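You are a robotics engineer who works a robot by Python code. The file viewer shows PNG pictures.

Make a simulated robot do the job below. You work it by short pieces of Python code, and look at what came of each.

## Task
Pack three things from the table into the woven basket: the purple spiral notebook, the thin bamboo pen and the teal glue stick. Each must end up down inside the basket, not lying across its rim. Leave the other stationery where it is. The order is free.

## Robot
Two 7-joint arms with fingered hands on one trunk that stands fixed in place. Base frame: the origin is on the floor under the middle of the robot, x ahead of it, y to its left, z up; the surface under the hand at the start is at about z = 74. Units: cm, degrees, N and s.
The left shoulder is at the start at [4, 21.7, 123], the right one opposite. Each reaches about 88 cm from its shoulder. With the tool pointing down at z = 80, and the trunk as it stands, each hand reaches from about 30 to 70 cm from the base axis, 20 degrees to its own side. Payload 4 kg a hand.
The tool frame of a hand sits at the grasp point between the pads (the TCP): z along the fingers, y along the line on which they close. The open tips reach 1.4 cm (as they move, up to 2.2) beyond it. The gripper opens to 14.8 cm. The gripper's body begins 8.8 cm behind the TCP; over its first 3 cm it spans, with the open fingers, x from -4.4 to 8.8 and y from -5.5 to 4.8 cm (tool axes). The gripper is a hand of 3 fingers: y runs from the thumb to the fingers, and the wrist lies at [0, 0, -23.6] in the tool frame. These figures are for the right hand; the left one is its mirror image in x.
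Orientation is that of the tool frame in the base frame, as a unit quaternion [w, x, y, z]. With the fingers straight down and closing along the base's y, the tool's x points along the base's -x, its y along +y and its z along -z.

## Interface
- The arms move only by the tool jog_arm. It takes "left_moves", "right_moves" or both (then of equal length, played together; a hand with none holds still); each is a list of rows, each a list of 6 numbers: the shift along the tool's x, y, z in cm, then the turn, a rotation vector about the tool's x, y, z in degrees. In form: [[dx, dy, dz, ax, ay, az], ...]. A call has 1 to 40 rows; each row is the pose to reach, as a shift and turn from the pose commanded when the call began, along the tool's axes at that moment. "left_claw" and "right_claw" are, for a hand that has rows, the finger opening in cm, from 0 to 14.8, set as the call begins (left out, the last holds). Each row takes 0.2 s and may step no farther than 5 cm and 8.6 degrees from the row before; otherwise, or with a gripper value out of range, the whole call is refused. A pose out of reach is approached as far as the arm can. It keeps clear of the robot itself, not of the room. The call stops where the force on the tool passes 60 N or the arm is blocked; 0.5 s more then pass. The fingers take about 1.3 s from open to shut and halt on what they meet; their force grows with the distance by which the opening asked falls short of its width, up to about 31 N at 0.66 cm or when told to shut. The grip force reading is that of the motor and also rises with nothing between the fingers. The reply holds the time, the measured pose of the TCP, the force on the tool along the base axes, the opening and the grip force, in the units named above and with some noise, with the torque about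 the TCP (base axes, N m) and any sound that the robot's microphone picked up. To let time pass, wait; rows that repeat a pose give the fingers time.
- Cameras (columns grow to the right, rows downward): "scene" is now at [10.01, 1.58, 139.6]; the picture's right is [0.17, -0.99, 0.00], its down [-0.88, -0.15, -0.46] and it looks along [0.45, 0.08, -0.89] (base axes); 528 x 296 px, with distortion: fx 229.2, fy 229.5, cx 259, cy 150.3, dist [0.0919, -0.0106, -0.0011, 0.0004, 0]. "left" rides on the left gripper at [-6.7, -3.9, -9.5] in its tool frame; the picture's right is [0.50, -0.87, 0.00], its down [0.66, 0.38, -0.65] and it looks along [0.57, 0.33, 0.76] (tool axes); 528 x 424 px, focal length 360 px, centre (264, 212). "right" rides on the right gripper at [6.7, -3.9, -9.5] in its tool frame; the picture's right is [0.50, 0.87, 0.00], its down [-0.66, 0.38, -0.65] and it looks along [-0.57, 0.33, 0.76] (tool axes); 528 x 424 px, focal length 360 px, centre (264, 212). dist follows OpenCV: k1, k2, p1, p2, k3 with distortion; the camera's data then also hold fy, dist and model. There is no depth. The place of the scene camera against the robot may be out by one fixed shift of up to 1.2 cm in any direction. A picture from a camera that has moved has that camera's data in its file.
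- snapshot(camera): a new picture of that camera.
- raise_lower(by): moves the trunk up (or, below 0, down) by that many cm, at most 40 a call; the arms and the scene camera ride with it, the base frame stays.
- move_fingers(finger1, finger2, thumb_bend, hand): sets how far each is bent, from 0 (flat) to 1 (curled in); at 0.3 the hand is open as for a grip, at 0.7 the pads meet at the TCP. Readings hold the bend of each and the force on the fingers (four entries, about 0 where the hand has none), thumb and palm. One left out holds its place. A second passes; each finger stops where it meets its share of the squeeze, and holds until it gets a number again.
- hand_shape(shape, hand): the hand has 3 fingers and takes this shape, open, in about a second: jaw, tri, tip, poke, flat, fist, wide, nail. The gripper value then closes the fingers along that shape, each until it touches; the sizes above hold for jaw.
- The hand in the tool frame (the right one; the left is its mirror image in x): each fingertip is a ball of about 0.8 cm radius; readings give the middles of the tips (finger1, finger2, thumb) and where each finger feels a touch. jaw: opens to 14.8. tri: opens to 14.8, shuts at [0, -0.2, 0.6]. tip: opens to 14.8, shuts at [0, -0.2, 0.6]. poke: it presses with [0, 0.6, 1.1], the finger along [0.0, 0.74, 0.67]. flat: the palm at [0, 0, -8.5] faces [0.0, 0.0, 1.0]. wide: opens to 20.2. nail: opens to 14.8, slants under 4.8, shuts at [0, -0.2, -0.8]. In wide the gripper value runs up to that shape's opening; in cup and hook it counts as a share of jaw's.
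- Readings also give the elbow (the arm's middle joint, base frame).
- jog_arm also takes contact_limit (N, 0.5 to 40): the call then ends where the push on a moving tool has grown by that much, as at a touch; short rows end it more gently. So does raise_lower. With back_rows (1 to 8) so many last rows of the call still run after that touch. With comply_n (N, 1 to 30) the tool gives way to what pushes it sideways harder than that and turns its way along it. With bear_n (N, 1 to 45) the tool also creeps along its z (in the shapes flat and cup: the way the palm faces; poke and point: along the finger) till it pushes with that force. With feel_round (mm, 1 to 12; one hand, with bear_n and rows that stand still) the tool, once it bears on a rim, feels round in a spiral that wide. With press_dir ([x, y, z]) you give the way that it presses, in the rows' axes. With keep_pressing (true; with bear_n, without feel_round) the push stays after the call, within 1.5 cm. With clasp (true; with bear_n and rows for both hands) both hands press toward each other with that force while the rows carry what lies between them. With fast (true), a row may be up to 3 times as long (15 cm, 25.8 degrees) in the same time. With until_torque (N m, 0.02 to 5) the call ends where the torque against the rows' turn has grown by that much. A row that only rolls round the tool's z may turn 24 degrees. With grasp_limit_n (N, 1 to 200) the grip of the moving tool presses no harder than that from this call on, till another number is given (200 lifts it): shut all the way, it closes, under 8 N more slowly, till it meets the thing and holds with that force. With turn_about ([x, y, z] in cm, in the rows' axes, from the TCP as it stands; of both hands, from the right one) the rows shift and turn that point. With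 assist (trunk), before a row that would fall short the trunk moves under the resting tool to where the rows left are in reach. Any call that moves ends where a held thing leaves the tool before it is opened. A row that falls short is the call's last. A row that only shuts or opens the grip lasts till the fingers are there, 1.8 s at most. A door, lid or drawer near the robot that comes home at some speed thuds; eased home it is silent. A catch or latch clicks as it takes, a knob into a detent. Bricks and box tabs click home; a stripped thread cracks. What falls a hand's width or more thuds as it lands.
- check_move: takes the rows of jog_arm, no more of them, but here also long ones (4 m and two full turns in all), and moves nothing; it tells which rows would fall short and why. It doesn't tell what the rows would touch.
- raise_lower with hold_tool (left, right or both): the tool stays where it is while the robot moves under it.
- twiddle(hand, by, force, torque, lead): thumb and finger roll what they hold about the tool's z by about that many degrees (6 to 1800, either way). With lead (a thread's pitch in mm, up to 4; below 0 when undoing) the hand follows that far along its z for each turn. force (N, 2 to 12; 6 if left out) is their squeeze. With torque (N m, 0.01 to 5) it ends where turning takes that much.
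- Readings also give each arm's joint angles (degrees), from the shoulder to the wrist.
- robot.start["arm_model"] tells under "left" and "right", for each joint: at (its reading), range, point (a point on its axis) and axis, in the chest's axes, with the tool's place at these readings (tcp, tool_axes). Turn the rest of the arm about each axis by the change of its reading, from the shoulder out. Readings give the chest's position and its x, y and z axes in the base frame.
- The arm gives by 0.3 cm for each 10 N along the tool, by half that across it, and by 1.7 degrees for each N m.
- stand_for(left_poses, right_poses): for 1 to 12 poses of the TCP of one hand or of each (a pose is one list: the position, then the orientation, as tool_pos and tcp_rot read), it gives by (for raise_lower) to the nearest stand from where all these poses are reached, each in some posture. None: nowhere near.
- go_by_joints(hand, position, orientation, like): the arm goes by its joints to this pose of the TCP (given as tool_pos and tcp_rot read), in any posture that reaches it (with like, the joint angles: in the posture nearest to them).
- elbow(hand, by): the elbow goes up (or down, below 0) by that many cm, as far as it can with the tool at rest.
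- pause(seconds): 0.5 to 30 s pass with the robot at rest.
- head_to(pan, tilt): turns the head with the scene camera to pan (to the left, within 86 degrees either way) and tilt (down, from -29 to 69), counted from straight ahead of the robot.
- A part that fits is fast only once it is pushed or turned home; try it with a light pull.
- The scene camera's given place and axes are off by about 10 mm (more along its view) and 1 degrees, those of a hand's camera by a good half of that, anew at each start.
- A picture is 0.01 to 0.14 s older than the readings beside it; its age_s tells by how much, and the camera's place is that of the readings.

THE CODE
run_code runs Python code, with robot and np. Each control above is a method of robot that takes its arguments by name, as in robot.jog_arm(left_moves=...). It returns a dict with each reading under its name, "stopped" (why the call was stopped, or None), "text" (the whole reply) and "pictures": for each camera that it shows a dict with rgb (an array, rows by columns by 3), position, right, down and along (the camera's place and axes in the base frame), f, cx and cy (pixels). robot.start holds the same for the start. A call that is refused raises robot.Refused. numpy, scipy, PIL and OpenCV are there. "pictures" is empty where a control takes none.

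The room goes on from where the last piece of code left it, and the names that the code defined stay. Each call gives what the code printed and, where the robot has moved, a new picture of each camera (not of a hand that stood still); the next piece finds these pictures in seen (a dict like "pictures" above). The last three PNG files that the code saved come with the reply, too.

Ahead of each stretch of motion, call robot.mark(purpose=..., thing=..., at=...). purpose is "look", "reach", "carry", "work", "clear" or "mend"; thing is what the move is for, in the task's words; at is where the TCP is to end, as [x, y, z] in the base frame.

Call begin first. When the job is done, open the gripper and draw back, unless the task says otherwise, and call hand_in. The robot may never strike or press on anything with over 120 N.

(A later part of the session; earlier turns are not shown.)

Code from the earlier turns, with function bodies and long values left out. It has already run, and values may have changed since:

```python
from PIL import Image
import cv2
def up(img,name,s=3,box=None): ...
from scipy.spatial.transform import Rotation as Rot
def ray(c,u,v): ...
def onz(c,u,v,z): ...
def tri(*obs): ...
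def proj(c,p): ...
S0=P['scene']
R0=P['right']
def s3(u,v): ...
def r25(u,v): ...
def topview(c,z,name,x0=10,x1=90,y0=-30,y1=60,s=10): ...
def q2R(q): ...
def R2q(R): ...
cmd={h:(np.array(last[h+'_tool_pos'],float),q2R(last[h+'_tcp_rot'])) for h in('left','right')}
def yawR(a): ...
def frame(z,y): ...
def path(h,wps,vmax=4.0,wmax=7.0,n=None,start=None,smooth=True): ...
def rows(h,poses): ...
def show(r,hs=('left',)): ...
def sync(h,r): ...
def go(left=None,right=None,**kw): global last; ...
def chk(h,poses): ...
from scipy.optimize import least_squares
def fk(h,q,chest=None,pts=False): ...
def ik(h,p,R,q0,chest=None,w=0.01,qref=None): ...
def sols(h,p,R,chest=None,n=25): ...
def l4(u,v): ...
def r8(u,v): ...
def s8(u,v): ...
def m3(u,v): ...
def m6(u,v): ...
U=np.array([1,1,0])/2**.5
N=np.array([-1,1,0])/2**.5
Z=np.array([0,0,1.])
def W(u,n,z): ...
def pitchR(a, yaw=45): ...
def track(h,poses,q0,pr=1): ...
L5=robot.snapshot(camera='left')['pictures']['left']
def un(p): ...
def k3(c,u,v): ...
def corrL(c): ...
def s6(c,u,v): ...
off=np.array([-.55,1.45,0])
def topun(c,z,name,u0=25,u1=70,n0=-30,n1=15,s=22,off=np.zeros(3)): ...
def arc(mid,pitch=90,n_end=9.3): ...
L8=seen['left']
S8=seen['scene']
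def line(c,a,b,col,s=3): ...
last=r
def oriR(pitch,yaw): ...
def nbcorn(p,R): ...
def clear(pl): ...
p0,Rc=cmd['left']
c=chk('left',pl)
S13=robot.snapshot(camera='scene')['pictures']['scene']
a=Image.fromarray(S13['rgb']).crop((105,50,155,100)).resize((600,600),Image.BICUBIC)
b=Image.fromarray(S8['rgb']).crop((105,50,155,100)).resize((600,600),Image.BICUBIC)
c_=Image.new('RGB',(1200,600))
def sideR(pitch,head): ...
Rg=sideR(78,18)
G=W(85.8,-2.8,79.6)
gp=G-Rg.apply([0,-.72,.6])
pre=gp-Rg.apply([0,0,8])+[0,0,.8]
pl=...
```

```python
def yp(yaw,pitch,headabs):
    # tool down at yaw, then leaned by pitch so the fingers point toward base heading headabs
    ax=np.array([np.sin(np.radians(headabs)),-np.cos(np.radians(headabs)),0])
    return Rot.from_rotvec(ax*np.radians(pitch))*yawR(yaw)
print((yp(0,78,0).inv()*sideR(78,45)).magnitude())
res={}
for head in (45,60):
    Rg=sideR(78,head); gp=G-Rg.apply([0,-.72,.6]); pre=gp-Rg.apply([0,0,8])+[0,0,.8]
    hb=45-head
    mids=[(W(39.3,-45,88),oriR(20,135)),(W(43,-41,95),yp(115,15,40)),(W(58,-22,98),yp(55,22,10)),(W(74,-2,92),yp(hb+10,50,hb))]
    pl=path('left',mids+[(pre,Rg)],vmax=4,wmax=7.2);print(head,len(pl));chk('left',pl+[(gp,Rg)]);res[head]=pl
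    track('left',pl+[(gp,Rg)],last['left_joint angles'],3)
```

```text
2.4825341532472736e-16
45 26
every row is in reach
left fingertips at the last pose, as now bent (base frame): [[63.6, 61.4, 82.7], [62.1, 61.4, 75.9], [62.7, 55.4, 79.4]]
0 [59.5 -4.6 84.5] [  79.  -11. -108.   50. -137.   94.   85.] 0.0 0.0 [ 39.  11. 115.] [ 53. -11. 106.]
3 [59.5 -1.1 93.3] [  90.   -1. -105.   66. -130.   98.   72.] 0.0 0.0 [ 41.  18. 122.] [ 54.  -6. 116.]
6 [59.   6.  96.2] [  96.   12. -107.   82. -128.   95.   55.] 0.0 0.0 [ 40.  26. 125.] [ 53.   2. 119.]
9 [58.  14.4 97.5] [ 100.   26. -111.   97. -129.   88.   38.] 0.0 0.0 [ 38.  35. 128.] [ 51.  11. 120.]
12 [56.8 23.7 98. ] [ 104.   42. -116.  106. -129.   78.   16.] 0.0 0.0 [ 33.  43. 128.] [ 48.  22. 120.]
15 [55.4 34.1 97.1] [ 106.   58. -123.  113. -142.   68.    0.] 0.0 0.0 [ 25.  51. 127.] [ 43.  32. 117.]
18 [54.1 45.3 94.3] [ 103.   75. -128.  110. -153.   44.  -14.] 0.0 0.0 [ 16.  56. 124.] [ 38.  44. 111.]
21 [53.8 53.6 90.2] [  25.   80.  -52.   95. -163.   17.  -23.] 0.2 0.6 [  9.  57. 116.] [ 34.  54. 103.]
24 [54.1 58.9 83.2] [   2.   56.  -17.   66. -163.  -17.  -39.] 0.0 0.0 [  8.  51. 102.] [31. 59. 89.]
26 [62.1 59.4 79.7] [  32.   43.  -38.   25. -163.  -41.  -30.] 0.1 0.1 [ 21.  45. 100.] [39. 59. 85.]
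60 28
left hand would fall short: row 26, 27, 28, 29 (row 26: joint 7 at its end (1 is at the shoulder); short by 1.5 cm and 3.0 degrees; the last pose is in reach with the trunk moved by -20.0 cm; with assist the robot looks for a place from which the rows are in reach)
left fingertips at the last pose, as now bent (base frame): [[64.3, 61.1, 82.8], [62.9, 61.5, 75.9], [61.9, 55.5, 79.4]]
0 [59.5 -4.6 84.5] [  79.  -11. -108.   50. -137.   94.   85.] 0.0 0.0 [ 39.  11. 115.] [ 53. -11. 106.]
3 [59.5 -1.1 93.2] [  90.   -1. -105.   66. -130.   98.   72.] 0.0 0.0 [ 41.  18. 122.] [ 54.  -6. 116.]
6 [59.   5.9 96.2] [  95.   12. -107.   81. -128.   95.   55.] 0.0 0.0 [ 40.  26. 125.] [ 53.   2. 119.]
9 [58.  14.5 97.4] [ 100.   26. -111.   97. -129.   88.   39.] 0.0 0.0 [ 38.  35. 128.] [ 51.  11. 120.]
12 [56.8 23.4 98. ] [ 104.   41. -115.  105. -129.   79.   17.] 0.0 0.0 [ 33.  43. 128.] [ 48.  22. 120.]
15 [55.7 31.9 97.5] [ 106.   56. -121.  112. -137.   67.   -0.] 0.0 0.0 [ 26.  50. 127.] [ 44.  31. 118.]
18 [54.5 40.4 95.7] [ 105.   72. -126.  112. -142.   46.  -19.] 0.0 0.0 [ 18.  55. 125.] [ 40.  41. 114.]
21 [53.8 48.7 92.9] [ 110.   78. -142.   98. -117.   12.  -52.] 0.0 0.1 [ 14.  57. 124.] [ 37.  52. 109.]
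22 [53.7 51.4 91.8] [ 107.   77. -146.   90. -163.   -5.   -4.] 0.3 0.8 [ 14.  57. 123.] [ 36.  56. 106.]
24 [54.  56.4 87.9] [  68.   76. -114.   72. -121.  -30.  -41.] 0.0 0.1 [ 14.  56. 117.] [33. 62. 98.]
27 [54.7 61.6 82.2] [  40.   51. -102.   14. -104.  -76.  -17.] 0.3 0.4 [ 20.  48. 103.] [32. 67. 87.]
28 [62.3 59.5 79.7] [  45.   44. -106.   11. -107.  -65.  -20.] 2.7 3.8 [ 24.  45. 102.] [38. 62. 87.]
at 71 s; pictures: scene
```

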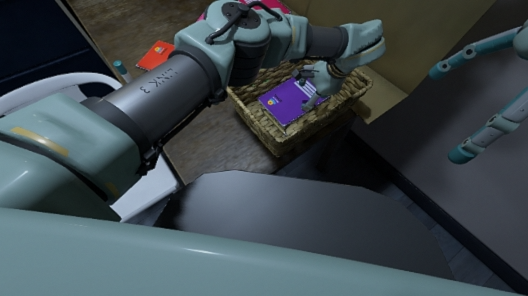

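```python
head=35;Rg=sideR(78,head); gp=G-Rg.apply([0,-.72,.6]); pre=gp-Rg.apply([0,0,8])+[0,0,.8]
print(gp.round(1),pre.round(1))
up1=path('left',[(W(39.3,-45,88),oriR(20,135)),(W(44,-39,96),yp(118,15,40))],vmax=4)
qa=track('left',up1,last['left_joint angles'],10)
for ref in ([35,55,-70,70,-110,-35,-60],[50,58,-100,70,-90,-50,-60],[20,50,-45,70,-130,-25,-60]):
    q,e,er=ik('left',pre,Rg,ref,w=0.02); print('q',q.round(0),round(e,2),round(er,2),'grasp',ik('left',gp,Rg,q)[0].round(0))
    for s in np.linspace(0,1,11):
        p,R,Ps=fk('left',qa+(q-qa)*s,pts=True); print('  ',un(p).round(1),R.apply([0,0,1]).round(2),'d glue',np.linalg.norm(p-W(85.8,-2.8,83)).round(1))
hb=45-head
for m3_ in ([(W(58,-22,98),yp(58,22,10)),(W(73,-3,91),yp(hb+8,48,hb-8))],[(W(58,-22,98),yp(58,18,10)),(W(74,-2,89),yp(hb+8,42,hb-12))],[(W(58,-22,98),yp(58,28,-10)),(W(72,-3,93),yp(hb+5,58,hb-15))]):
    pl=path('left',[(W(39.3,-45,88),oriR(20,135)),(W(43,-41,95),yp(115,15,40))]+m3_+[(pre,Rg)],vmax=4,wmax=7.2);print(len(pl));chk('left',pl+[(gp,Rg)])
```

```text
[61.9 59.3 79.7] [54.2 57.9 82.2]
0 [59.5 -4.6 84.2] [  79.  -12. -108.   49. -137.   94.   85.] 0.0 0.0 [ 38.  11. 115.] [ 53. -11. 106.]
6 [58.7  3.5 96. ] [  94.    8. -104.   76. -127.   99.   67.] 0.0 0.0 [ 41.  23. 124.] [ 54.  -0. 119.]
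q [ 23.  65. -66.  72. -66. -41. -99.] 0.13 0.4 grasp [ 38.  52. -77.  44. -84. -35. -78.]
   [ 44. -39.  96.] [ 0.2   0.17 -0.97] d glue 56.8
   [ 43.9 -39.5  91.2] [ 0.15 -0.05 -0.99] d glue 56.3
   [ 44.4 -39.7  87.2] [ 0.15 -0.26 -0.95] d glue 55.6
   [ 46.  -39.3  84.2] [ 0.2  -0.43 -0.88] d glue 54.0
   [ 48.9 -37.9  81.7] [ 0.3  -0.54 -0.78] d glue 50.9
   [ 53.3 -35.2  79.8] [ 0.45 -0.58 -0.69] d glue 46.0
   [ 58.6 -30.8  78.2] [ 0.61 -0.53 -0.59] d glue 39.3
   [ 64.6 -24.4  77.3] [ 0.76 -0.41 -0.51] d glue 30.8
   [ 70.3 -16.4  77.4] [ 0.88 -0.23 -0.42] d glue 21.3
   [75.4 -7.1 78.9] [ 0.94 -0.03 -0.33] d glue 11.9
   [79.4  2.7 82.1] [ 0.96  0.16 -0.21] d glue 8.4
q [ 43.  67. -99.  72. -54. -53. -91.] 0.08 0.24 grasp [  48.   52. -104.   44.  -65.  -45.  -74.]
   [ 44. -39.  96.] [ 0.2   0.17 -0.97] d glue 56.8
   [ 45.2 -39.1  91.4] [ 0.17 -0.02 -0.99] d glue 55.1
   [ 46.5 -38.8  87.5] [ 0.17 -0.2  -0.96] d glue 53.5
   [ 48.4 -38.1  84.4] [ 0.22 -0.36 -0.91] d glue 51.4
   [ 51.3 -36.6  82. ] [ 0.31 -0.47 -0.82] d glue 48.3
   [ 55.3 -34.1  80.2] [ 0.45 -0.52 -0.73] d glue 43.8
   [ 60.3 -30.   78.8] [ 0.6  -0.49 -0.63] d glue 37.5
   [ 65.7 -24.2  78.1] [ 0.75 -0.39 -0.54] d glue 29.7
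   [ 71.1 -16.6  78.3] [ 0.87 -0.23 -0.44] d glue 20.7
   [75.9 -7.4 79.5] [ 0.94 -0.03 -0.33] d glue 11.5
   [79.4  2.6 82.2] [ 0.96  0.17 -0.21] d glue 8.5
q [  -1.   46.   -4.   72. -139.   -6.  -80.] 0.13 0.34 grasp [  23.   44.  -28.   44. -144.  -19.  -61.]
   [ 44. -39.  96.] [ 0.2   0.17 -0.97] d glue 56.8
   [ 42.4 -41.9  92.4] [ 0.2  -0.08 -0.98] d glue 59.2
   [ 42.4 -43.9  89.8] [ 0.24 -0.29 -0.93] d glue 60.2
   [ 44.6 -44.8  87.8] [ 0.31 -0.44 -0.84] d glue 59.0
   [ 48.7 -43.8  85.7] [ 0.43 -0.52 -0.74] d glue 55.4
   [ 54.2 -40.8  83.4] [ 0.57 -0.51 -0.64] d glue 49.4
   [ 60.5 -35.3  81.1] [ 0.71 -0.43 -0.56] d glue 41.2
   [ 66.7 -27.6  79.2] [ 0.82 -0.3  -0.48] d glue 31.5
   [ 72.2 -18.1  78.5] [ 0.9  -0.13 -0.41] d glue 20.9
   [76.5 -7.6 79.3] [ 0.95  0.03 -0.32] d glue 11.1
   [79.4  2.6 82.1] [ 0.96  0.16 -0.21] d glue 8.4
26
every row is in reach
left fingertips at the last pose, as now bent (base frame): [[63.1, 61.5, 82.7], [61.7, 61.2, 75.9], [63.3, 55.4, 79.4]]
27
every row is in reach
left fingertips at the last pose, as now bent (base frame): [[63.1, 61.5, 82.7], [61.7, 61.2, 75.9], [63.3, 55.4, 79.4]]
26
every row is in reach
left fingertips at the last pose, as now bent (base frame): [[63.1, 61.5, 82.7], [61.7, 61.2, 75.9], [63.3, 55.4, 79.4]]
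at 71 s; pictures: scene
```

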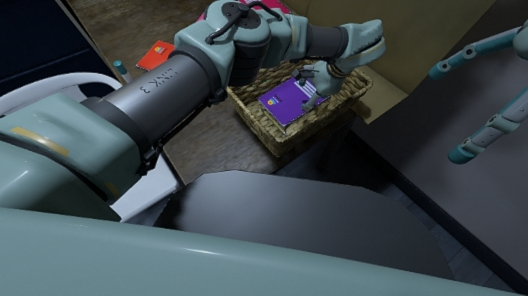

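```python
track('left',pl,last['left_joint angles'],2)
print([round(float(np.linalg.norm(p-W(85.8,-2.8,83))),1) for p,R in pl][-10:])
robot.mark(purpose='reach',thing='teal glue stick',at=[float(x) for x in pre])
r=go(left=pl,left_claw=6.5)
```

```text
0 [59.5 -4.6 84.5] [  79.  -11. -108.   50. -137.   94.   85.] 0.0 0.0 [ 39.  11. 115.] [ 53. -11. 106.]
2 [59.6 -3.1 90.4] [  87.   -5. -106.   60. -133.   98.   79.] 0.0 0.0 [ 40.  15. 120.] [ 54.  -8. 113.]
4 [59.4  1.1 94.9] [  92.    4. -105.   70. -127.   98.   64.] 0.0 0.0 [ 41.  21. 124.] [ 55.  -3. 118.]
6 [59.   6.  96.2] [  95.   14. -106.   85. -130.   93.   58.] 0.0 0.0 [ 40.  27. 125.] [ 52.   3. 119.]
8 [58.4 11.7 97.1] [  98.   25. -108.   97. -132.   87.   50.] 0.0 0.0 [ 38.  34. 126.] [ 50.  10. 119.]
10 [57.6 17.9 97.7] [  99.   37. -110.  106. -134.   79.   38.] 0.0 0.0 [ 35.  41. 127.] [ 48.  17. 119.]
12 [56.7 24.1 98. ] [ 101.   49. -113.  110. -132.   69.   22.] 0.0 0.0 [ 30.  47. 127.] [ 46.  26. 119.]
14 [55.8 30.2 97.7] [ 102.   59. -116.  115. -140.   63.   12.] 0.0 0.0 [ 25.  51. 126.] [ 43.  31. 117.]
16 [54.6 36.7 96.7] [ 100.   70. -120.  117. -151.   54.    5.] 0.0 0.0 [ 19.  55. 124.] [ 39.  37. 114.]
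18 [53.5 43.  95.1] [  96.   79. -122.  114. -162.   38.    2.] 0.0 0.0 [ 14.  57. 122.] [ 36.  44. 110.]
20 [53.  48.6 93.1] [  28.   83.  -55.  104. -163.   20.  -12.] 0.1 0.5 [  9.  57. 118.] [ 33.  50. 106.]
22 [53.3 53.5 89. ] [  -8.   61.   -6.   95. -163.   19.  -44.] 0.0 0.0 [  5.  53. 105.] [32. 52. 98.]
24 [54.1 57.2 83.4] [  -4.   46.   -1.   77. -163.    1.  -59.] 0.0 0.0 [ 5. 48. 97.] [31. 54. 89.]
25 [54.2 57.9 82.2] [  -2.   44.   -1.   73. -163.   -4.  -60.] 0.0 0.0 [ 6. 46. 96.] [32. 54. 87.]
[27.2, 24.5, 21.9, 19.4, 17.2, 14.8, 12.2, 9.9, 8.7, 8.5]
t 78.5 stopped None
left {'tool_pos': [54.63, 58.0, 81.84], 'tcp_rot': [0.625, -0.066, 0.776, 0.051], 'contact_force': [1.1, -0.3, -0.9], 'ft_torque': [-0.03, -0.01, 0.0], 'finger_gap': 6.51, 'finger_force': 0.1, 'shape': 'jaw', 'bend': [0.52, 0.52, 0.52], 'finger forces': [0.0, 0.0, 0.1, 0.1, 0.0, 0.0], 'fingertips': [[-3.49, 1.99, 0.61], [3.51, 2.0, 0.57], [-0.02, -3.94, 0.54]], 'joint angles': [-1.9, 43.7, -1.1, 72.9, -164.7, -3.7, -58.1], 'elbow': [5.87, 47.0, 96.27]}
at 79 s; pictures: scene, left
```

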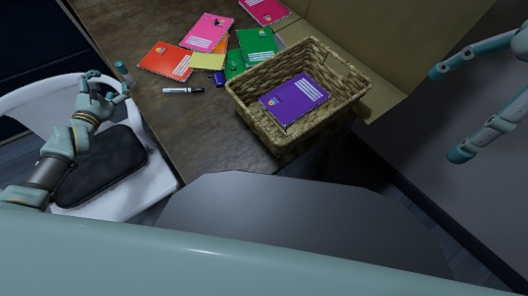

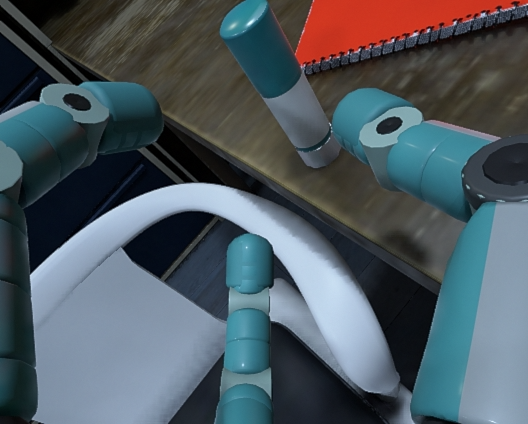

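```python
L14=robot.snapshot(camera='left')['pictures']['left'];S14=robot.snapshot(camera='scene')['pictures']['scene']
up(L14['rgb'],'a.png',6,(190,0,390,190))
up(L14['rgb'],'b.png',3)
print({a:b for a,b in L14.items() if a!='rgb'}, np.round(pre,2))
```

```text
{'position': array([47.45, 53.01, 90.59]), 'right': array([ 0.041 , -0.8733, -0.4855]), 'down': array([-0.8315,  0.2395, -0.5012]), 'along': array([ 0.554 ,  0.4242, -0.7163]), 'f': 360.1, 'cx': 264.0, 'cy': 212.0, 'age_s': 0.086} [54.24 57.94 82.19]
at 79 s; pictures: a.png, b.png
```

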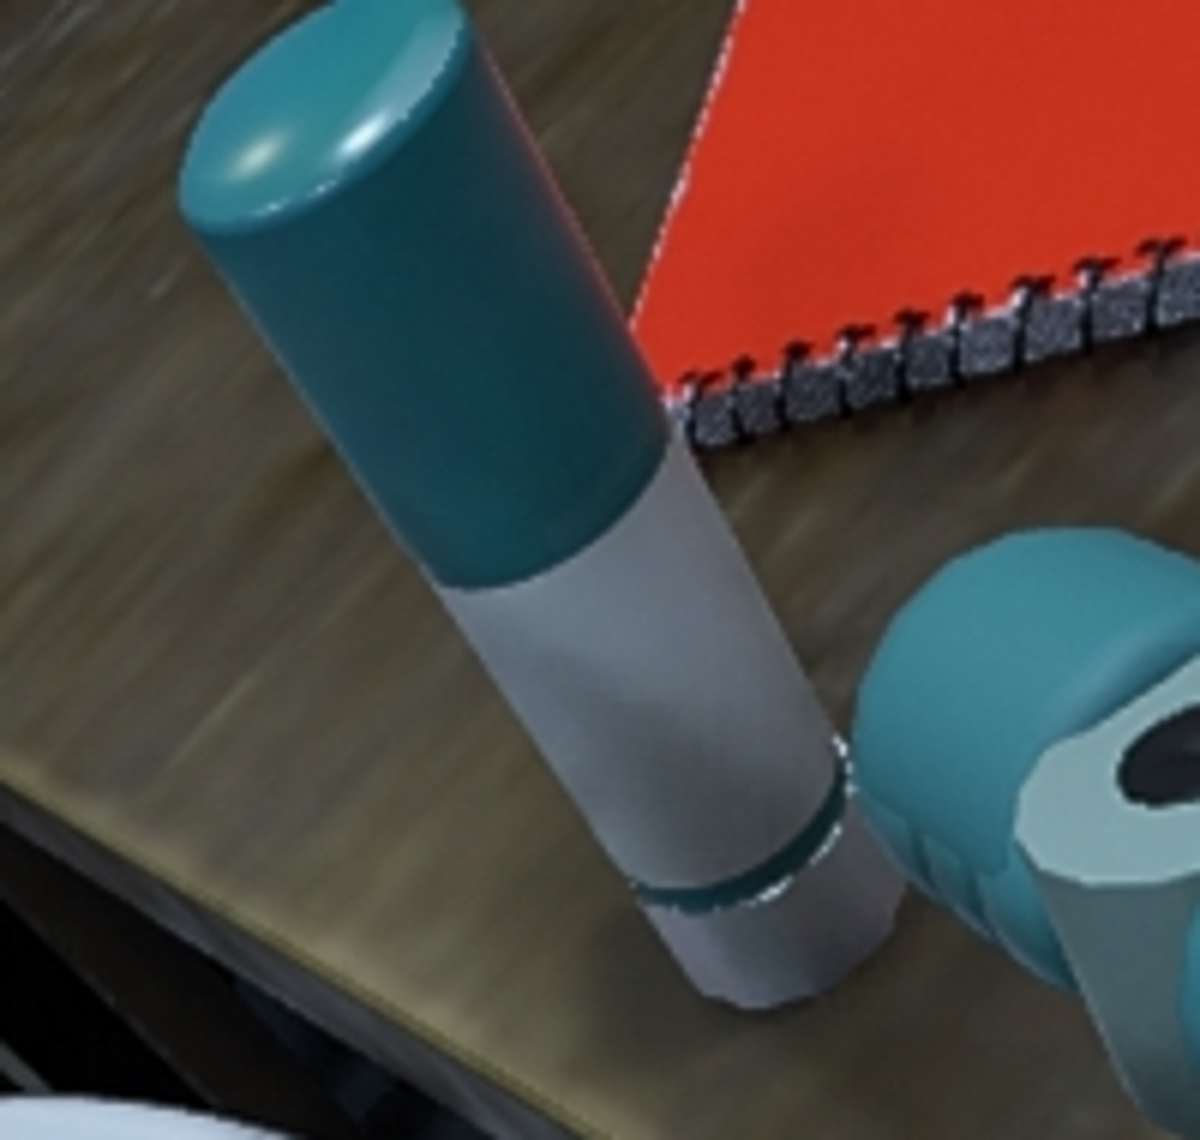

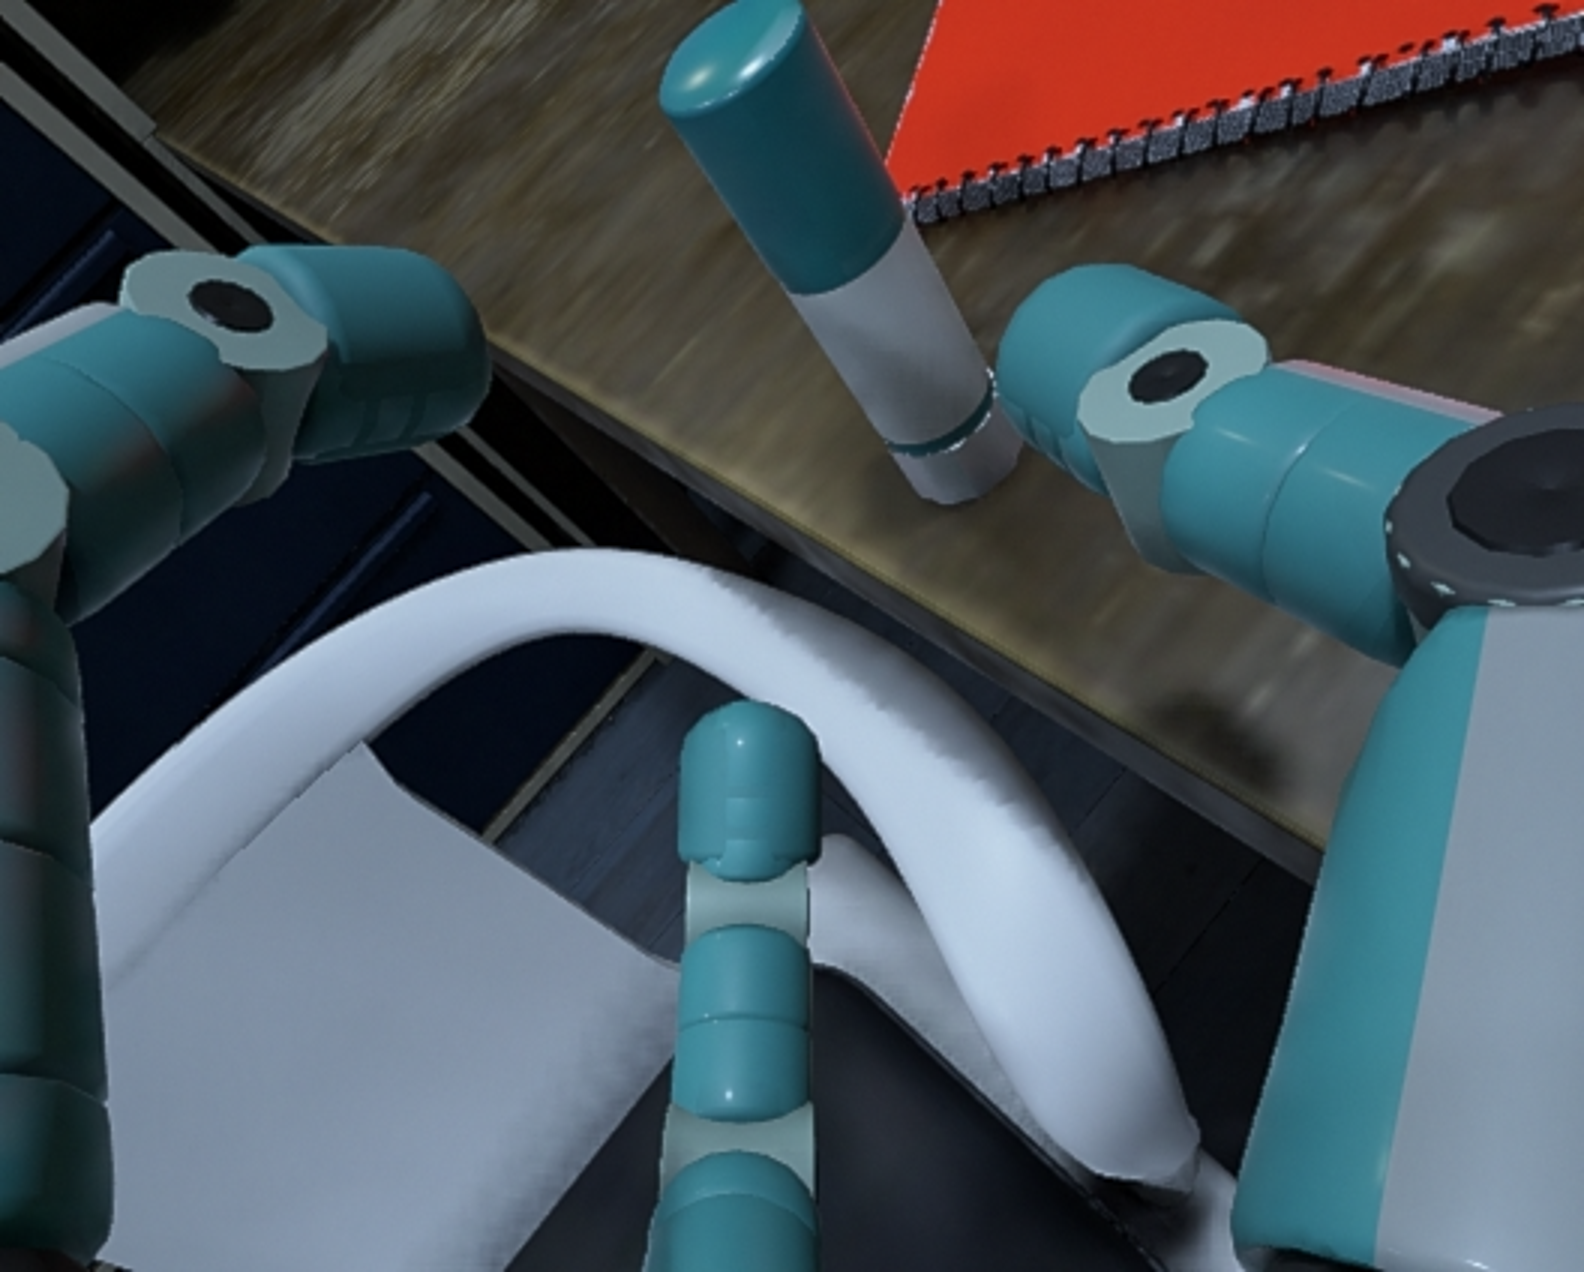

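```python
def adj(c,x):
    B=np.stack([c['right'],c['down'],c['along']],1); d=dict(c)
    d['position']=c['position']+B@x[:3]; B2=B@Rot.from_rotvec(np.radians(x[3:6])).as_matrix()
    d['right'],d['down'],d['along']=B2.T; return d
obs=[([l4(610,384),m6(1222,391)],74.72),([l4(121,510),m6(122,607)],74.72),([l4(467,905),m3(1003,1072)],74.72),([l4(524,1002),m3(1060,1137)],74.72),
([l4(403,1129),m3(940,1203),k3(L5,597,1079),k3(L8,1131,862)],74.0)]
pT,RT=np.array(last['left_tool_pos']),q2R(last['left_tcp_rot'])
tipobs=[(pT+RT.apply(t),k3(L14,*uv)) for t,uv in zip(last['left_fingertips'],[(400,352),(750,772),(1092,358)])]
def f(x):
    e=[]
    for i,(os_,z) in enumerate(obs):
        p=np.r_[x[6+2*i:8+2*i],z]
        for c,u,v in os_: e+=list((proj(adj(c,x),p)-[u,v])/1.5)
    for p,(c,u,v) in tipobs: e+=list((proj(adj(c,x),p)-[u,v])/4)
    return np.r_[e,x[:3]/.5,x[3:6]/.6]
x0=np.r_[np.zeros(6),np.concatenate([onz(*o[0][0],74)[:2] for o in obs])]
s=least_squares(f,x0);xc=s.x[:6];print(xc.round(2),f(s.x).round(1))
def g6(u,v): return np.array([190+u/6-.42,v/6-.42])
for name,C in (('bundle',adj(L14,xc)),('simple',corrL(L14))):
    rim=[g6(*p) for p in [(690,985),(755,1008),(830,985),(885,935),(903,890)]]
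    B=np.array([onz(C,*p,74)[:2] for p in rim])
    sil=[g6(*p) for p in [(200,235),(440,585),(630,880),(480,45),(665,400),(835,745)]]
    def h(x):
        e=list(np.linalg.norm(B-x[:2],axis=1)-(x[2]-.05))
        for p in sil:
            o,d=ray(C,*p); dd=d[:2]/np.linalg.norm(d[:2]); w=x[:2]-o[:2]
            e.append(abs(w[0]*dd[1]-w[1]*dd[0])-x[2])
        return e
    t=least_squares(h,[62.6,58.7,1.3]); o,d=ray(C,*g6(325,105)); k=((t.x[:2]-o[:2])@d[:2])/(d[:2]@d[:2])
    print(name,t.x.round(2),un(np.r_[t.x[:2],0]),np.round(h(t.x),2),'top',(o+k*d).round(2),'edge',[un(onz(*k3(C,*p),74)) for p in[(500,345),(1325,850)]])
    if name=='bundle': GB=t.x
```

```text
[ 0.66  0.56  0.06 -0.47  0.13 -0.39] [-0.1 -0.5  0.1  0.5 -0.4 -0.8  0.3  0.7 -0.2 -0.4  0.2  0.4  0.1 -0.2
 -0.1  0.2 -0.   0.1 -0.5  0.9  0.   0.5  0.6 -1.   1.6  0.   0.6 -1.9
 -1.8  0.6  1.3  1.1  0.1 -0.8  0.2 -0.7]
bundle [62.5  58.06  1.2 ] [85.25 -3.14  0.  ] [ 0.11  0.02 -0.02 -0.    0.03 -0.02 -0.07 -0.03  0.01  0.02 -0.04] top [62.53 58.   83.36] edge [array([ 1.0406e+02, -7.0000e-02,  7.4000e+01]), array([75.18,  0.  , 74.  ])]
simple [62.6  58.51  1.22] [85.64 -2.9   0.  ] [ 0.12  0.03 -0.02 -0.01  0.01 -0.04 -0.08 -0.02  0.03  0.03 -0.06] top [62.63 58.43 83.47] edge [array([1.0507e+02, 5.0000e-02, 7.4000e+01]), array([75.43,  0.41, 74.  ])]
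at 79 s; pictures: none, as the robot has not moved
```

```python
Rg=sideR(80,35);G=np.array([62.52,58.15,79.75]);gp=G-Rg.apply([0,-.8,.6])
pl=path('left',[(gp-Rg.apply([0,0,3.5]),Rg),(gp,Rg)],vmax=1.3)
c=chk('left',pl)
if 'every row' in c['text']:
    robot.mark(purpose='reach',thing='teal glue stick',at=[float(x) for x in gp])
    r=go(left=pl,contact_limit=3);print(gp.round(2),R2q(Rg))
```

```text
every row is in reach
left fingertips at the last pose, as now bent (base frame): [[62.9, 61.0, 82.9], [61.6, 60.8, 76.0], [63.2, 54.9, 79.5]]
t 83.1 stopped None
left {'tool_pos': [62.14, 58.75, 79.64], 'tcp_rot': [0.638, -0.065, 0.765, 0.051], 'contact_force': [-0.4, 0.6, 0.3], 'ft_torque': [0.0, 0.02, -0.04], 'finger_gap': 6.51, 'finger_force': 0.1, 'shape': 'jaw', 'bend': [0.52, 0.52, 0.52], 'finger forces': [0.0, 0.1, 0.1, 0.2, 0.1, 0.0], 'fingertips': [[-3.49, 1.99, 0.61], [3.51, 2.0, 0.57], [-0.02, -3.94, 0.54]], 'joint angles': [21.5, 42.7, -25.3, 44.5, -145.4, -20.4, -62.2], 'elbow': [16.94, 45.61, 97.8]}
[61.8  58.84 79.85] [0.6403416087687969, -0.0667651724177507, 0.7631294127377697, 0.05602263155122213]
at 83 s; pictures: scene, left
```

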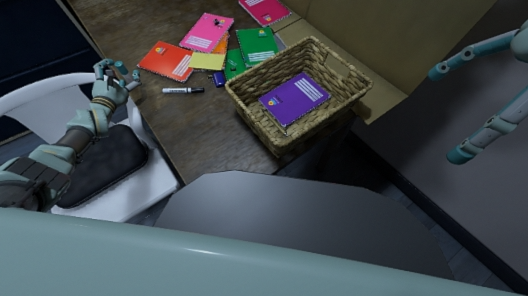

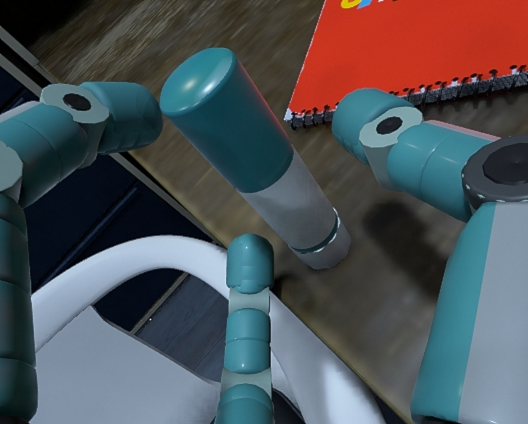

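```python
L15=seen['left'];C=adj(L15,xc)
im=np.array(Image.fromarray(L15['rgb']).resize((528*3,424*3),Image.BICUBIC))
for z in (74,83.2):
    pts=[np.array([62.52+1.2*np.cos(a),58.15+1.2*np.sin(a),z]) for a in np.linspace(0,2*np.pi,25)]
    for a,b in zip(pts,pts[1:]): line(C,a,b,(255,255,0))
pT,RT=np.array(last['left_tool_pos']),q2R(last['left_tcp_rot'])
for t in last['left_fingertips']: cv2.circle(im,tuple(int(x) for x in proj(C,pT+RT.apply(t))*3+1),4,(255,0,0),-1)
Image.fromarray(im[:1000,200:1300]).save('a.png')
print([RT.inv().apply(np.array([62.52,58.15,z])-pT).round(2) for z in (77.2,79.55,81.9)])
```

```text
[array([ 2.35, -0.64,  0.71]), array([ 0.04, -0.65,  0.29]), array([-2.27, -0.67, -0.13])]
at 83 s; pictures: a.png
```

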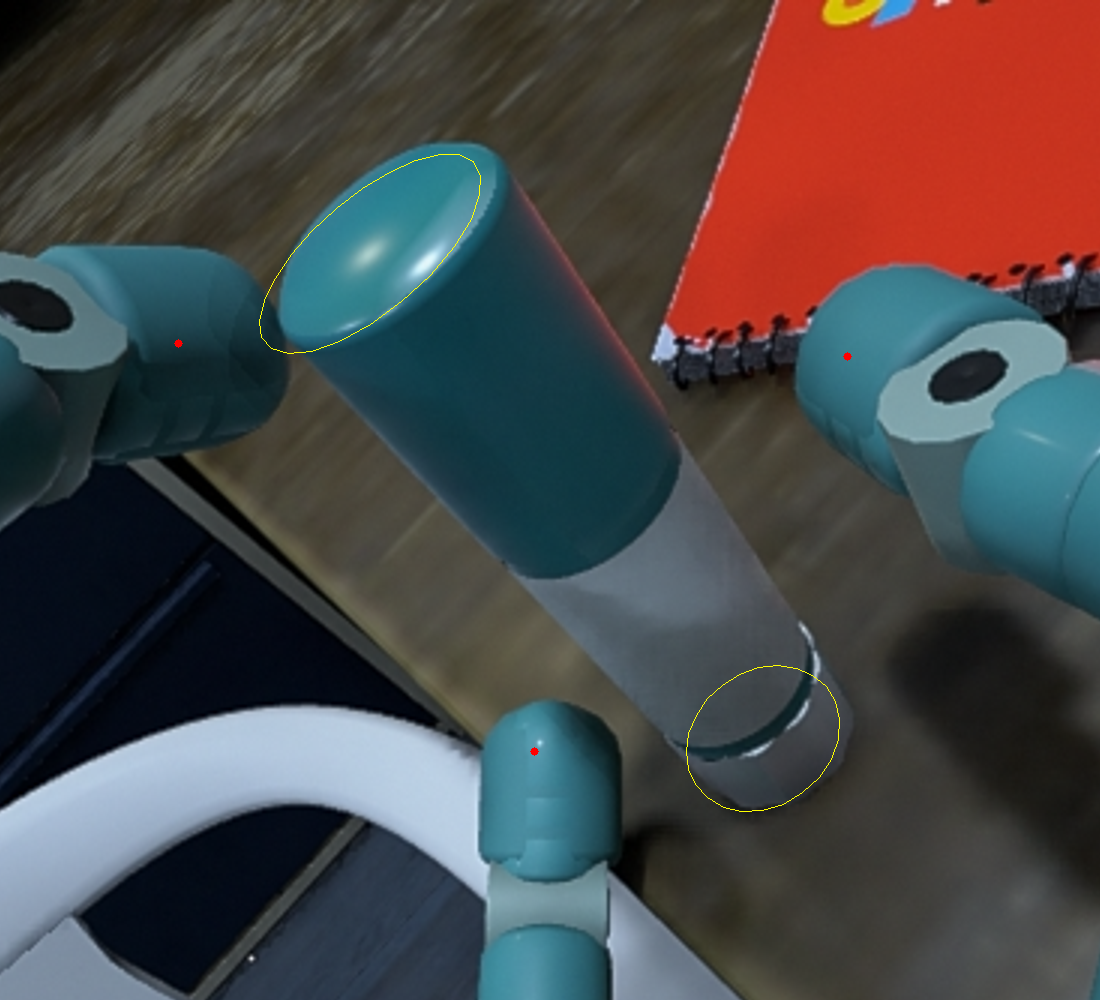

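```python
p0,Rc=cmd['left'];p1=p0-Rc.apply([0,0,.3])
r=go(left=[(p1,Rc)]*8,left_claw=0,grasp_limit_n=10)
```

```text
t 85.2 stopped None
left {'tool_pos': [61.83, 58.74, 79.67], 'tcp_rot': [0.638, -0.066, 0.765, 0.052], 'contact_force': [1.3, -0.7, 0.6], 'mean force': [0.34, 0.09, 0.21], 'ft_torque': [-0.02, -0.01, -0.02], 'finger_gap': 3.05, 'finger_force': 10.5, 'shape': 'jaw', 'bend': [0.66, 0.67, 0.61], 'finger forces': [5.0, 6.8, 0.0, 0.1, 11.3, 0.1], 'fingertips': [[-1.44, 1.02, 0.26], [1.06, 1.11, 0.32], [0.01, -2.38, 0.55]], 'touch': [[-1.37, 0.54, 0.23], [1.09, 0.57, 0.81], [0.05, -1.89, 0.54]], 'joint angles': [20.2, 42.9, -24.2, 46.2, -145.1, -19.6, -63.3], 'elbow': [16.19, 45.59, 98.06]}
at 85 s; pictures: scene, left
```

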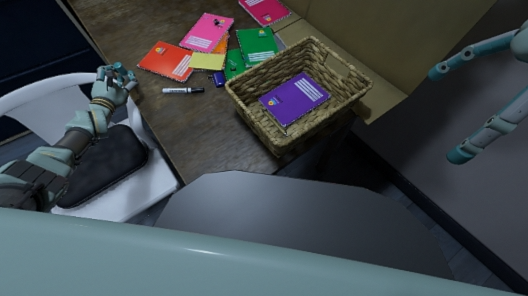

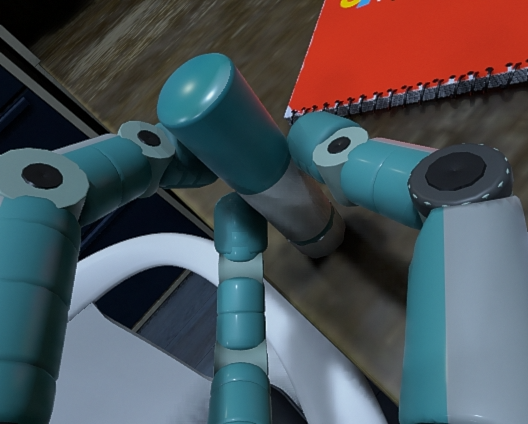

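```python
p0,Rc=cmd['left']
lift=[(p0+[0,0,.7],Rc),(p0+[-.2,-.2,2],Rc)]
tgt=W(43.5,-40.5,0)
cs={'1':[(W(81,-5,88),yp(8,66,0)),(W(71,-14,95),yp(8,38,-5)),(W(55,-31,96),yp(10,8,0)),(tgt+Z*91,yawR(10))],
'2':[(W(82,-6,87),yp(8,62,-5)),(W(72,-15,94),yp(8,32,-10)),(W(55,-31,96),yp(10,6,0)),(tgt+Z*91,yawR(10))],
'3':[(W(81,-6,88),yp(10,62,10)),(W(71,-15,95),yp(10,32,10)),(W(55,-31,96),yp(10,6,10)),(tgt+Z*91,yawR(10))]}
for k,m in cs.items():
    pl=lift+path('left',m,start=lift[-1],vmax=3.6,wmax=6);print(k,len(pl));chk('left',pl+[(tgt+Z*77,yawR(10))])
    track('left',pl+[(tgt+Z*77,yawR(10))],last['left_joint angles'],2)
```

```text
1 23
every row is in reach
left fingertips at the last pose, as now bent (base frame): [[60.6, 3.3, 76.6], [58.1, 3.0, 76.6], [59.8, -0.3, 76.3]]
0 [61.5 58.8 80.6] [  20.   43.  -23.   47. -145.  -19.  -64.] 0.0 0.0 [16. 46. 98.] [39. 55. 85.]
2 [61.2 58.2 82.7] [  16.   46.  -20.   57. -145.  -10.  -68.] 0.0 0.0 [14. 47. 99.] [38. 55. 87.]
4 [61.  55.5 86.3] [  16.   56.  -25.   72. -142.    6.  -66.] 0.0 0.0 [ 12.  51. 103.] [39. 54. 94.]
6 [60.6 51.4 89.9] [  22.   63.  -32.   85. -141.   26.  -65.] 0.0 0.0 [ 13.  53. 107.] [ 40.  52. 102.]
8 [60.3 45.9 93.3] [  34.   65.  -39.   95. -143.   52.  -67.] 0.0 0.0 [ 16.  54. 110.] [ 43.  47. 109.]
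10 [60.1 39.8 95. ] [  48.   60.  -47.   98. -146.   75.  -71.] 0.0 0.0 [ 20.  52. 111.] [ 46.  41. 114.]
12 [60.3 33.2 95.5] [  59.   52.  -55.   98. -151.   93.  -71.] 0.0 0.0 [ 26.  49. 112.] [ 49.  34. 116.]
14 [60.6 26.  95.8] [  68.   42.  -63.   92. -153.  106.  -70.] 0.0 0.0 [ 31.  44. 113.] [ 53.  27. 118.]
16 [60.8 18.9 96. ] [  74.   30.  -68.   82. -151.  115.  -71.] 0.0 0.0 [ 36.  37. 115.] [ 56.  19. 119.]
18 [60.6 12.2 95.3] [  76.   20.  -71.   74. -151.  118.  -70.] 0.0 0.0 [ 38.  31. 115.] [ 58.  12. 119.]
20 [59.9  5.7 92.8] [  75.   11.  -72.   65. -151.  117.  -69.] 0.0 0.0 [ 39.  25. 114.] [ 59.   6. 116.]
22 [59.4  2.1 91. ] [  74.    5.  -72.   58. -151.  116.  -69.] 0.0 0.0 [ 39.  22. 113.] [ 59.   2. 115.]
23 [59.4  2.1 77. ] [  62.   -2.  -70.   39. -153.   97.  -71.] 0.0 0.0 [ 37.  17. 107.] [ 59.   2. 101.]
2 24
every row is in reach
left fingertips at the last pose, as now bent (base frame): [[60.6, 3.3, 76.6], [58.1, 3.0, 76.6], [59.8, -0.3, 76.3]]
0 [61.5 58.8 80.6] [  20.   43.  -23.   47. -145.  -19.  -64.] 0.0 0.0 [16. 46. 98.] [39. 55. 85.]
2 [61.4 58.4 82.3] [  17.   46.  -22.   55. -145.  -12.  -66.] 0.0 0.0 [14. 47. 99.] [39. 55. 87.]
4 [62.  56.6 84.5] [  23.   56.  -38.   63. -140.   -3.  -57.] 0.0 0.0 [ 15.  51. 104.] [40. 55. 92.]
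6 [62.2 53.7 87. ] [  50.   67.  -79.   70. -132.   -3.  -40.] 0.0 0.1 [ 17.  54. 112.] [41. 55. 98.]
8 [62.  49.4 90.1] [  72.   69.  -98.   81. -120.   18.  -54.] 0.0 0.0 [ 19.  54. 117.] [ 44.  51. 105.]
10 [61.7 43.6 93.1] [  83.   65. -102.   88. -119.   42.  -60.] 0.0 0.0 [ 22.  53. 120.] [ 47.  46. 112.]
12 [61.4 37.4 94.5] [  90.   58. -105.   89. -119.   58.  -59.] 0.0 0.0 [ 26.  51. 122.] [ 50.  39. 115.]
14 [61.2 30.4 95.3] [  94.   48. -107.   89. -118.   70.  -55.] 0.0 0.0 [ 30.  47. 124.] [ 53.  32. 117.]
16 [61.  23.  95.8] [  96.   37. -108.   84. -115.   79.  -54.] 0.0 0.0 [ 35.  41. 125.] [ 56.  24. 119.]
18 [60.8 15.9 96. ] [  96.   25. -108.   75. -110.   86.  -56.] 0.0 0.0 [ 38.  34. 125.] [ 58.  16. 119.]
20 [60.2  9.1 94.3] [  93.   16. -107.   69. -109.   88.  -54.] 0.0 0.0 [ 40.  28. 124.] [ 59.   9. 118.]
22 [59.5  3.3 91.6] [  90.    7. -107.   60. -108.   89.  -54.] 0.0 0.0 [ 41.  23. 122.] [ 59.   3. 115.]
24 [59.4  2.1 77. ] [  74.   -2. -108.   39. -109.   78.  -59.] 0.0 0.0 [ 39.  17. 112.] [ 59.   2. 101.]
3 23
every row is in reach
left fingertips at the last pose, as now bent (base frame): [[60.6, 3.3, 76.6], [58.1, 3.0, 76.6], [59.8, -0.3, 76.3]]
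0 [61.5 58.8 80.6] [  20.   43.  -23.   47. -145.  -19.  -64.] 0.0 0.0 [16. 46. 98.] [39. 55. 85.]
2 [61.4 58.  82.7] [  16.   45.  -17.   58. -147.   -7.  -71.] 0.0 0.0 [14. 46. 98.] [39. 54. 88.]
4 [61.5 55.  86.3] [  13.   47.  -11.   77. -159.   23.  -73.] 0.0 0.0 [13. 48. 99.] [40. 51. 95.]
6 [61.4 50.8 89.7] [  20.   53.  -18.   89. -163.   50.  -73.] 0.0 0.0 [ 14.  50. 102.] [ 42.  47. 103.]
8 [61.1 45.7 93. ] [  33.   55.  -30.   96. -163.   75.  -75.] 0.0 0.0 [ 18.  51. 106.] [ 45.  43. 110.]
10 [60.8 40.  95. ] [  48.   52.  -41.   96. -163.   96.  -80.] 0.0 0.0 [ 23.  49. 109.] [ 48.  38. 115.]
12 [60.8 33.5 95.5] [  59.   46.  -51.   94. -163.  108.  -79.] 0.0 0.0 [ 28.  46. 110.] [ 51.  32. 117.]
14 [60.8 26.3 95.8] [  66.   37.  -58.   89. -163.  118.  -79.] 0.0 0.0 [ 33.  42. 112.] [ 54.  25. 118.]
16 [60.8 19.1 96. ] [  71.   27.  -62.   79. -161.  124.  -80.] 0.0 0.0 [ 36.  36. 113.] [ 57.  18. 119.]
18 [60.6 12.3 95.3] [  73.   18.  -64.   72. -161.  126.  -78.] 0.0 0.0 [ 38.  30. 114.] [ 59.  12. 119.]
20 [59.9  5.7 92.8] [  71.    9.  -64.   64. -162.  125.  -76.] 0.0 0.0 [ 39.  24. 112.] [ 59.   6. 116.]
22 [59.4  2.1 91. ] [  70.    3.  -64.   58. -162.  123.  -75.] 0.0 0.0 [ 39.  21. 112.] [ 59.   2. 115.]
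23 [59.4  2.1 77. ] [  60.   -4.  -61.   39. -163.  100.  -75.] 0.0 0.0 [ 36.  17. 106.] [ 59.   2. 101.]
at 85 s; pictures: scene
```

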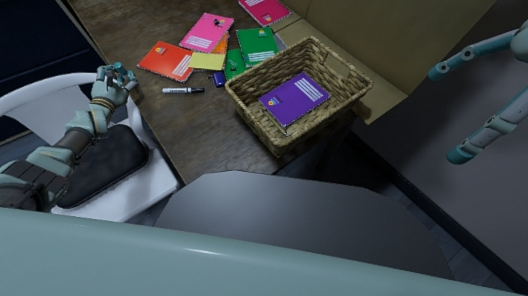

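```python
m=[(W(81,-5,88),yp(8,66,0)),(W(71,-14,95),yp(8,38,-5)),(W(55,-31,96.5),yp(10,8,0)),(W(44.5,-39.8,91),yawR(10)),(tgt+Z*80.5,yawR(10))]
pl=lift+path('left',m,start=lift[-1],vmax=3.6,wmax=6);c=chk('left',pl)
worst=[]
for p,R in pl:
    pts=np.array([p+R.apply(t) for t in [(5.7,-.6,2.7),(-3.8,-.6,1.2),(5,3.5,-3.5),(-5,3.5,-3.5),(0,-6.3,-3.5)]])
    u,n=pts@U,pts@N
    du=np.abs(u-41.5)-12.5;dn=np.abs(n+42.1)-16.8
    d=np.where((du<0)&(dn<0),-np.maximum(du,dn),np.hypot(np.maximum(du,0),np.maximum(dn,0)))
    worst.append(round(float(np.hypot(d,np.maximum(pts[:,2]-87.3,0)).min()),1))
print(worst)
if 'every row' in c['text'] and min(worst)>2.5:
    robot.mark(purpose='carry',thing='teal glue stick',at=[float(x) for x in tgt+Z*78])
    r=go(left=pl)
    R16=robot.snapshot(camera='right')['pictures']['right'];up(R16['rgb'],'a.png',3,(150,130,500,424))
```

```text
every row is in reach
left fingertips at the last pose, as now bent (base frame): [[60.6, 3.3, 80.1], [58.1, 3.0, 80.1], [59.8, -0.3, 79.8]]
[31.8, 31.6, 31.2, 30.3, 28.9, 27.4, 25.6, 23.7, 21.7, 19.9, 18.0, 15.3, 12.2, 9.1, 6.5, 5.1, 5.7, 6.9, 7.7, 6.9, 7.0, 7.2, 6.1, 4.4, 4.4, 4.4]
t 91.5 stopped None
left {'tool_pos': [59.22, 1.99, 80.55], 'tcp_rot': [0.001, -0.085, 0.996, -0.001], 'contact_force': [-0.1, -0.7, 0.1], 'ft_torque': [0.02, 0.03, 0.0], 'finger_gap': 2.98, 'finger_force': 9.8, 'shape': 'jaw', 'bend': [0.66, 0.67, 0.61], 'finger forces': [5.9, 6.6, 0.0, 0.1, 12.4, 0.0], 'fingertips': [[-1.4, 0.89, 0.36], [1.4, 0.91, 0.35], [0.06, -2.47, 0.59]], 'touch': [[-1.32, 0.47, 0.29], [1.25, 0.38, 0.82], [-0.01, -2.05, 0.76]], 'joint angles': [67.5, 2.5, -79.7, 49.9, -143.3, 98.5, -63.5], 'elbow': [37.98, 20.26, 109.19]}
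at 91 s; pictures: scene, left, a.png
```

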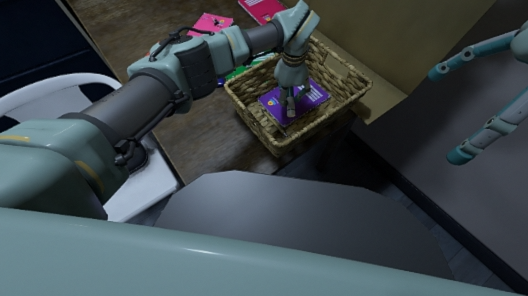

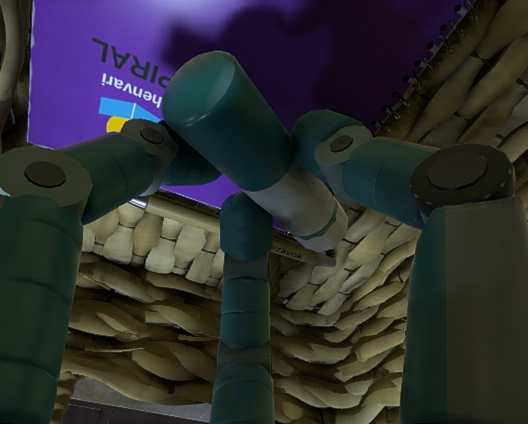

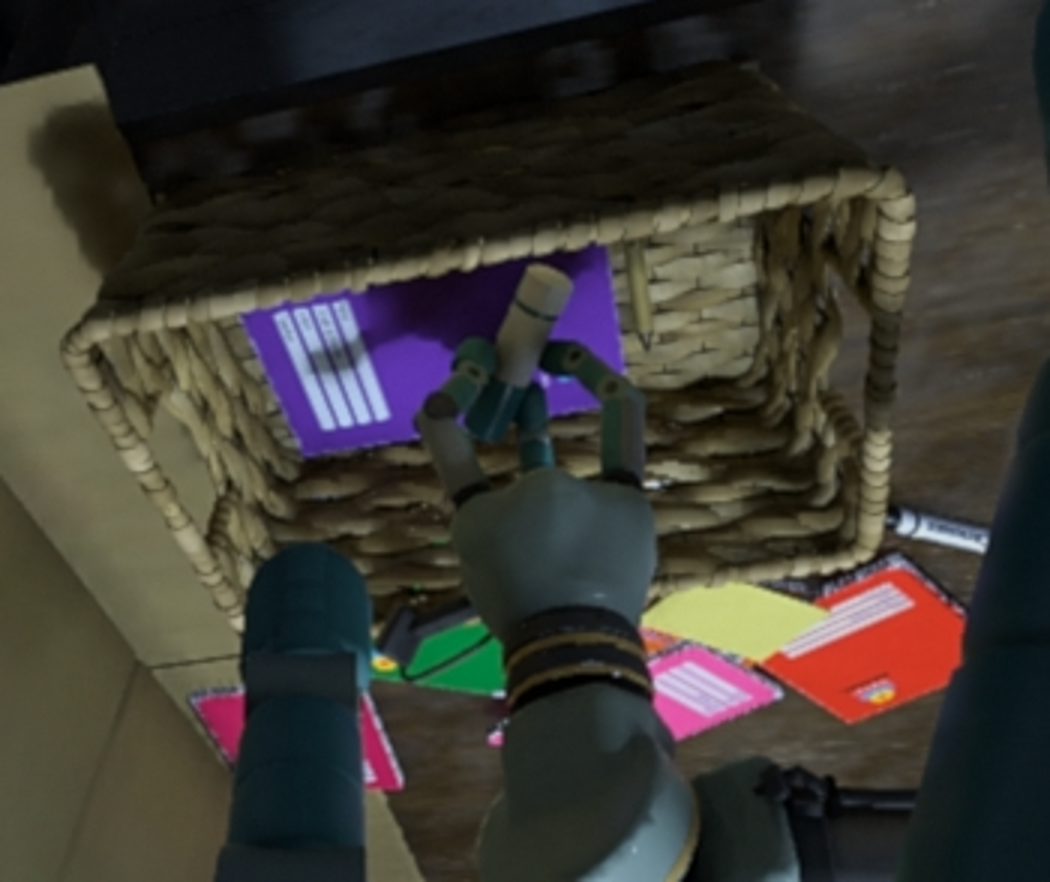

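```python
Rc=yawR(10)
r=go(left=[(tgt+Z*z,Rc) for z in np.arange(80.1,76.7,-0.35)],contact_limit=2.5)
```

```text
t 93.5 stopped stopped in row 7 (left hand): the force on the tool changed by as much as was asked; the commanded pose now lies on the row's line, as far along as the tool got
left {'tool_pos': [59.43, 2.13, 78.54], 'tcp_rot': [-0.002, -0.085, 0.996, -0.001], 'contact_force': [-0.6, -0.4, 1.2], 'ft_torque': [-0.03, 0.04, -0.01], 'finger_gap': 2.98, 'finger_force': 10.3, 'shape': 'jaw', 'bend': [0.65, 0.67, 0.61], 'finger forces': [5.7, 8.0, 0.0, 0.0, 12.7, 0.0], 'fingertips': [[-1.53, 0.88, 0.33], [1.4, 0.91, 0.35], [0.06, -2.47, 0.59]], 'touch': [[-1.54, 0.37, 0.33], [1.2, 0.34, 0.61], [-0.02, -1.99, 0.75]], 'joint angles': [66.1, 0.7, -79.6, 44.8, -142.6, 95.6, -65.1], 'elbow': [37.6, 19.31, 108.51]}
at 93 s; pictures: scene, left
```

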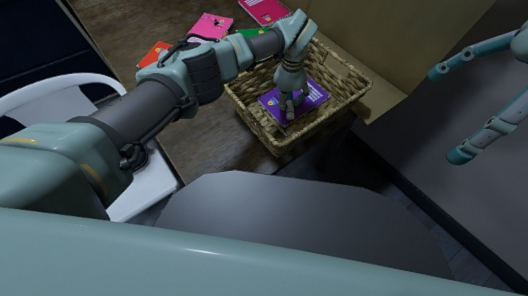

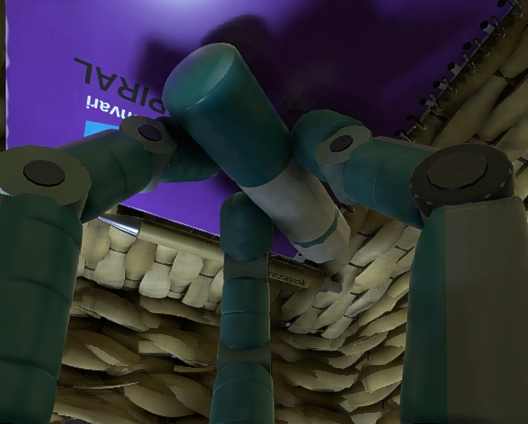

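```python
p0,Rc=cmd['left']
end=np.array([44,27,104.])
robot.mark(purpose='clear',thing='teal glue stick',at=[float(x) for x in end])
rel=[(p0+[0,0,dz],Rc) for dz in (-.1,-.35,-.6,-.6,-.6)]
pl=rel+path('left',[(p0+[0,0,6],Rc),(p0+[-1.5,2,16],Rc),(end,Rc)],start=rel[-1],vmax=3.8)
c=chk('left',pl)
if 'every row' in c['text']:
    r=go(left=pl,left_claw=5.5)
    R17=robot.snapshot(camera='right')['pictures']['right'];up(R17['rgb'],'a.png',3,(150,130,528,424))
    S17=robot.snapshot(camera='scene')['pictures']['scene']
    a=Image.fromarray(S0['rgb']).crop((100,0,400,190)).resize((1050,665),Image.BICUBIC);b=Image.fromarray(S17['rgb']).crop((100,0,400,190)).resize((1050,665),Image.BICUBIC)
    c_=Image.new('RGB',(1050,1330));c_.paste(a,(0,0));c_.paste(b,(0,665));c_.save('b.png')
```

```text
every row is in reach
left fingertips at the last pose, as now bent (base frame): [[45.3, 28.1, 103.6], [42.5, 27.6, 103.6], [44.3, 24.5, 103.4]]
t 98.4 stopped None
left {'tool_pos': [44.08, 27.03, 104.29], 'tcp_rot': [-0.001, -0.084, 0.996, -0.001], 'contact_force': [-0.5, -0.3, 0.5], 'ft_torque': [0.01, -0.02, -0.04], 'finger_gap': 5.4, 'finger_force': 0.1, 'shape': 'jaw', 'bend': [0.56, 0.55, 0.56], 'finger forces': [0.0, 0.0, 0.0, 0.0, 0.0, 0.1], 'fingertips': [[-2.98, 1.67, 0.59], [3.08, 1.72, 0.48], [0.06, -3.54, 0.63]], 'joint angles': [87.7, 54.0, -76.6, 114.8, -130.7, 125.8, -63.6], 'elbow': [27.71, 49.42, 122.44]}
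at 98 s; pictures: scene, left, a.png, b.png
```

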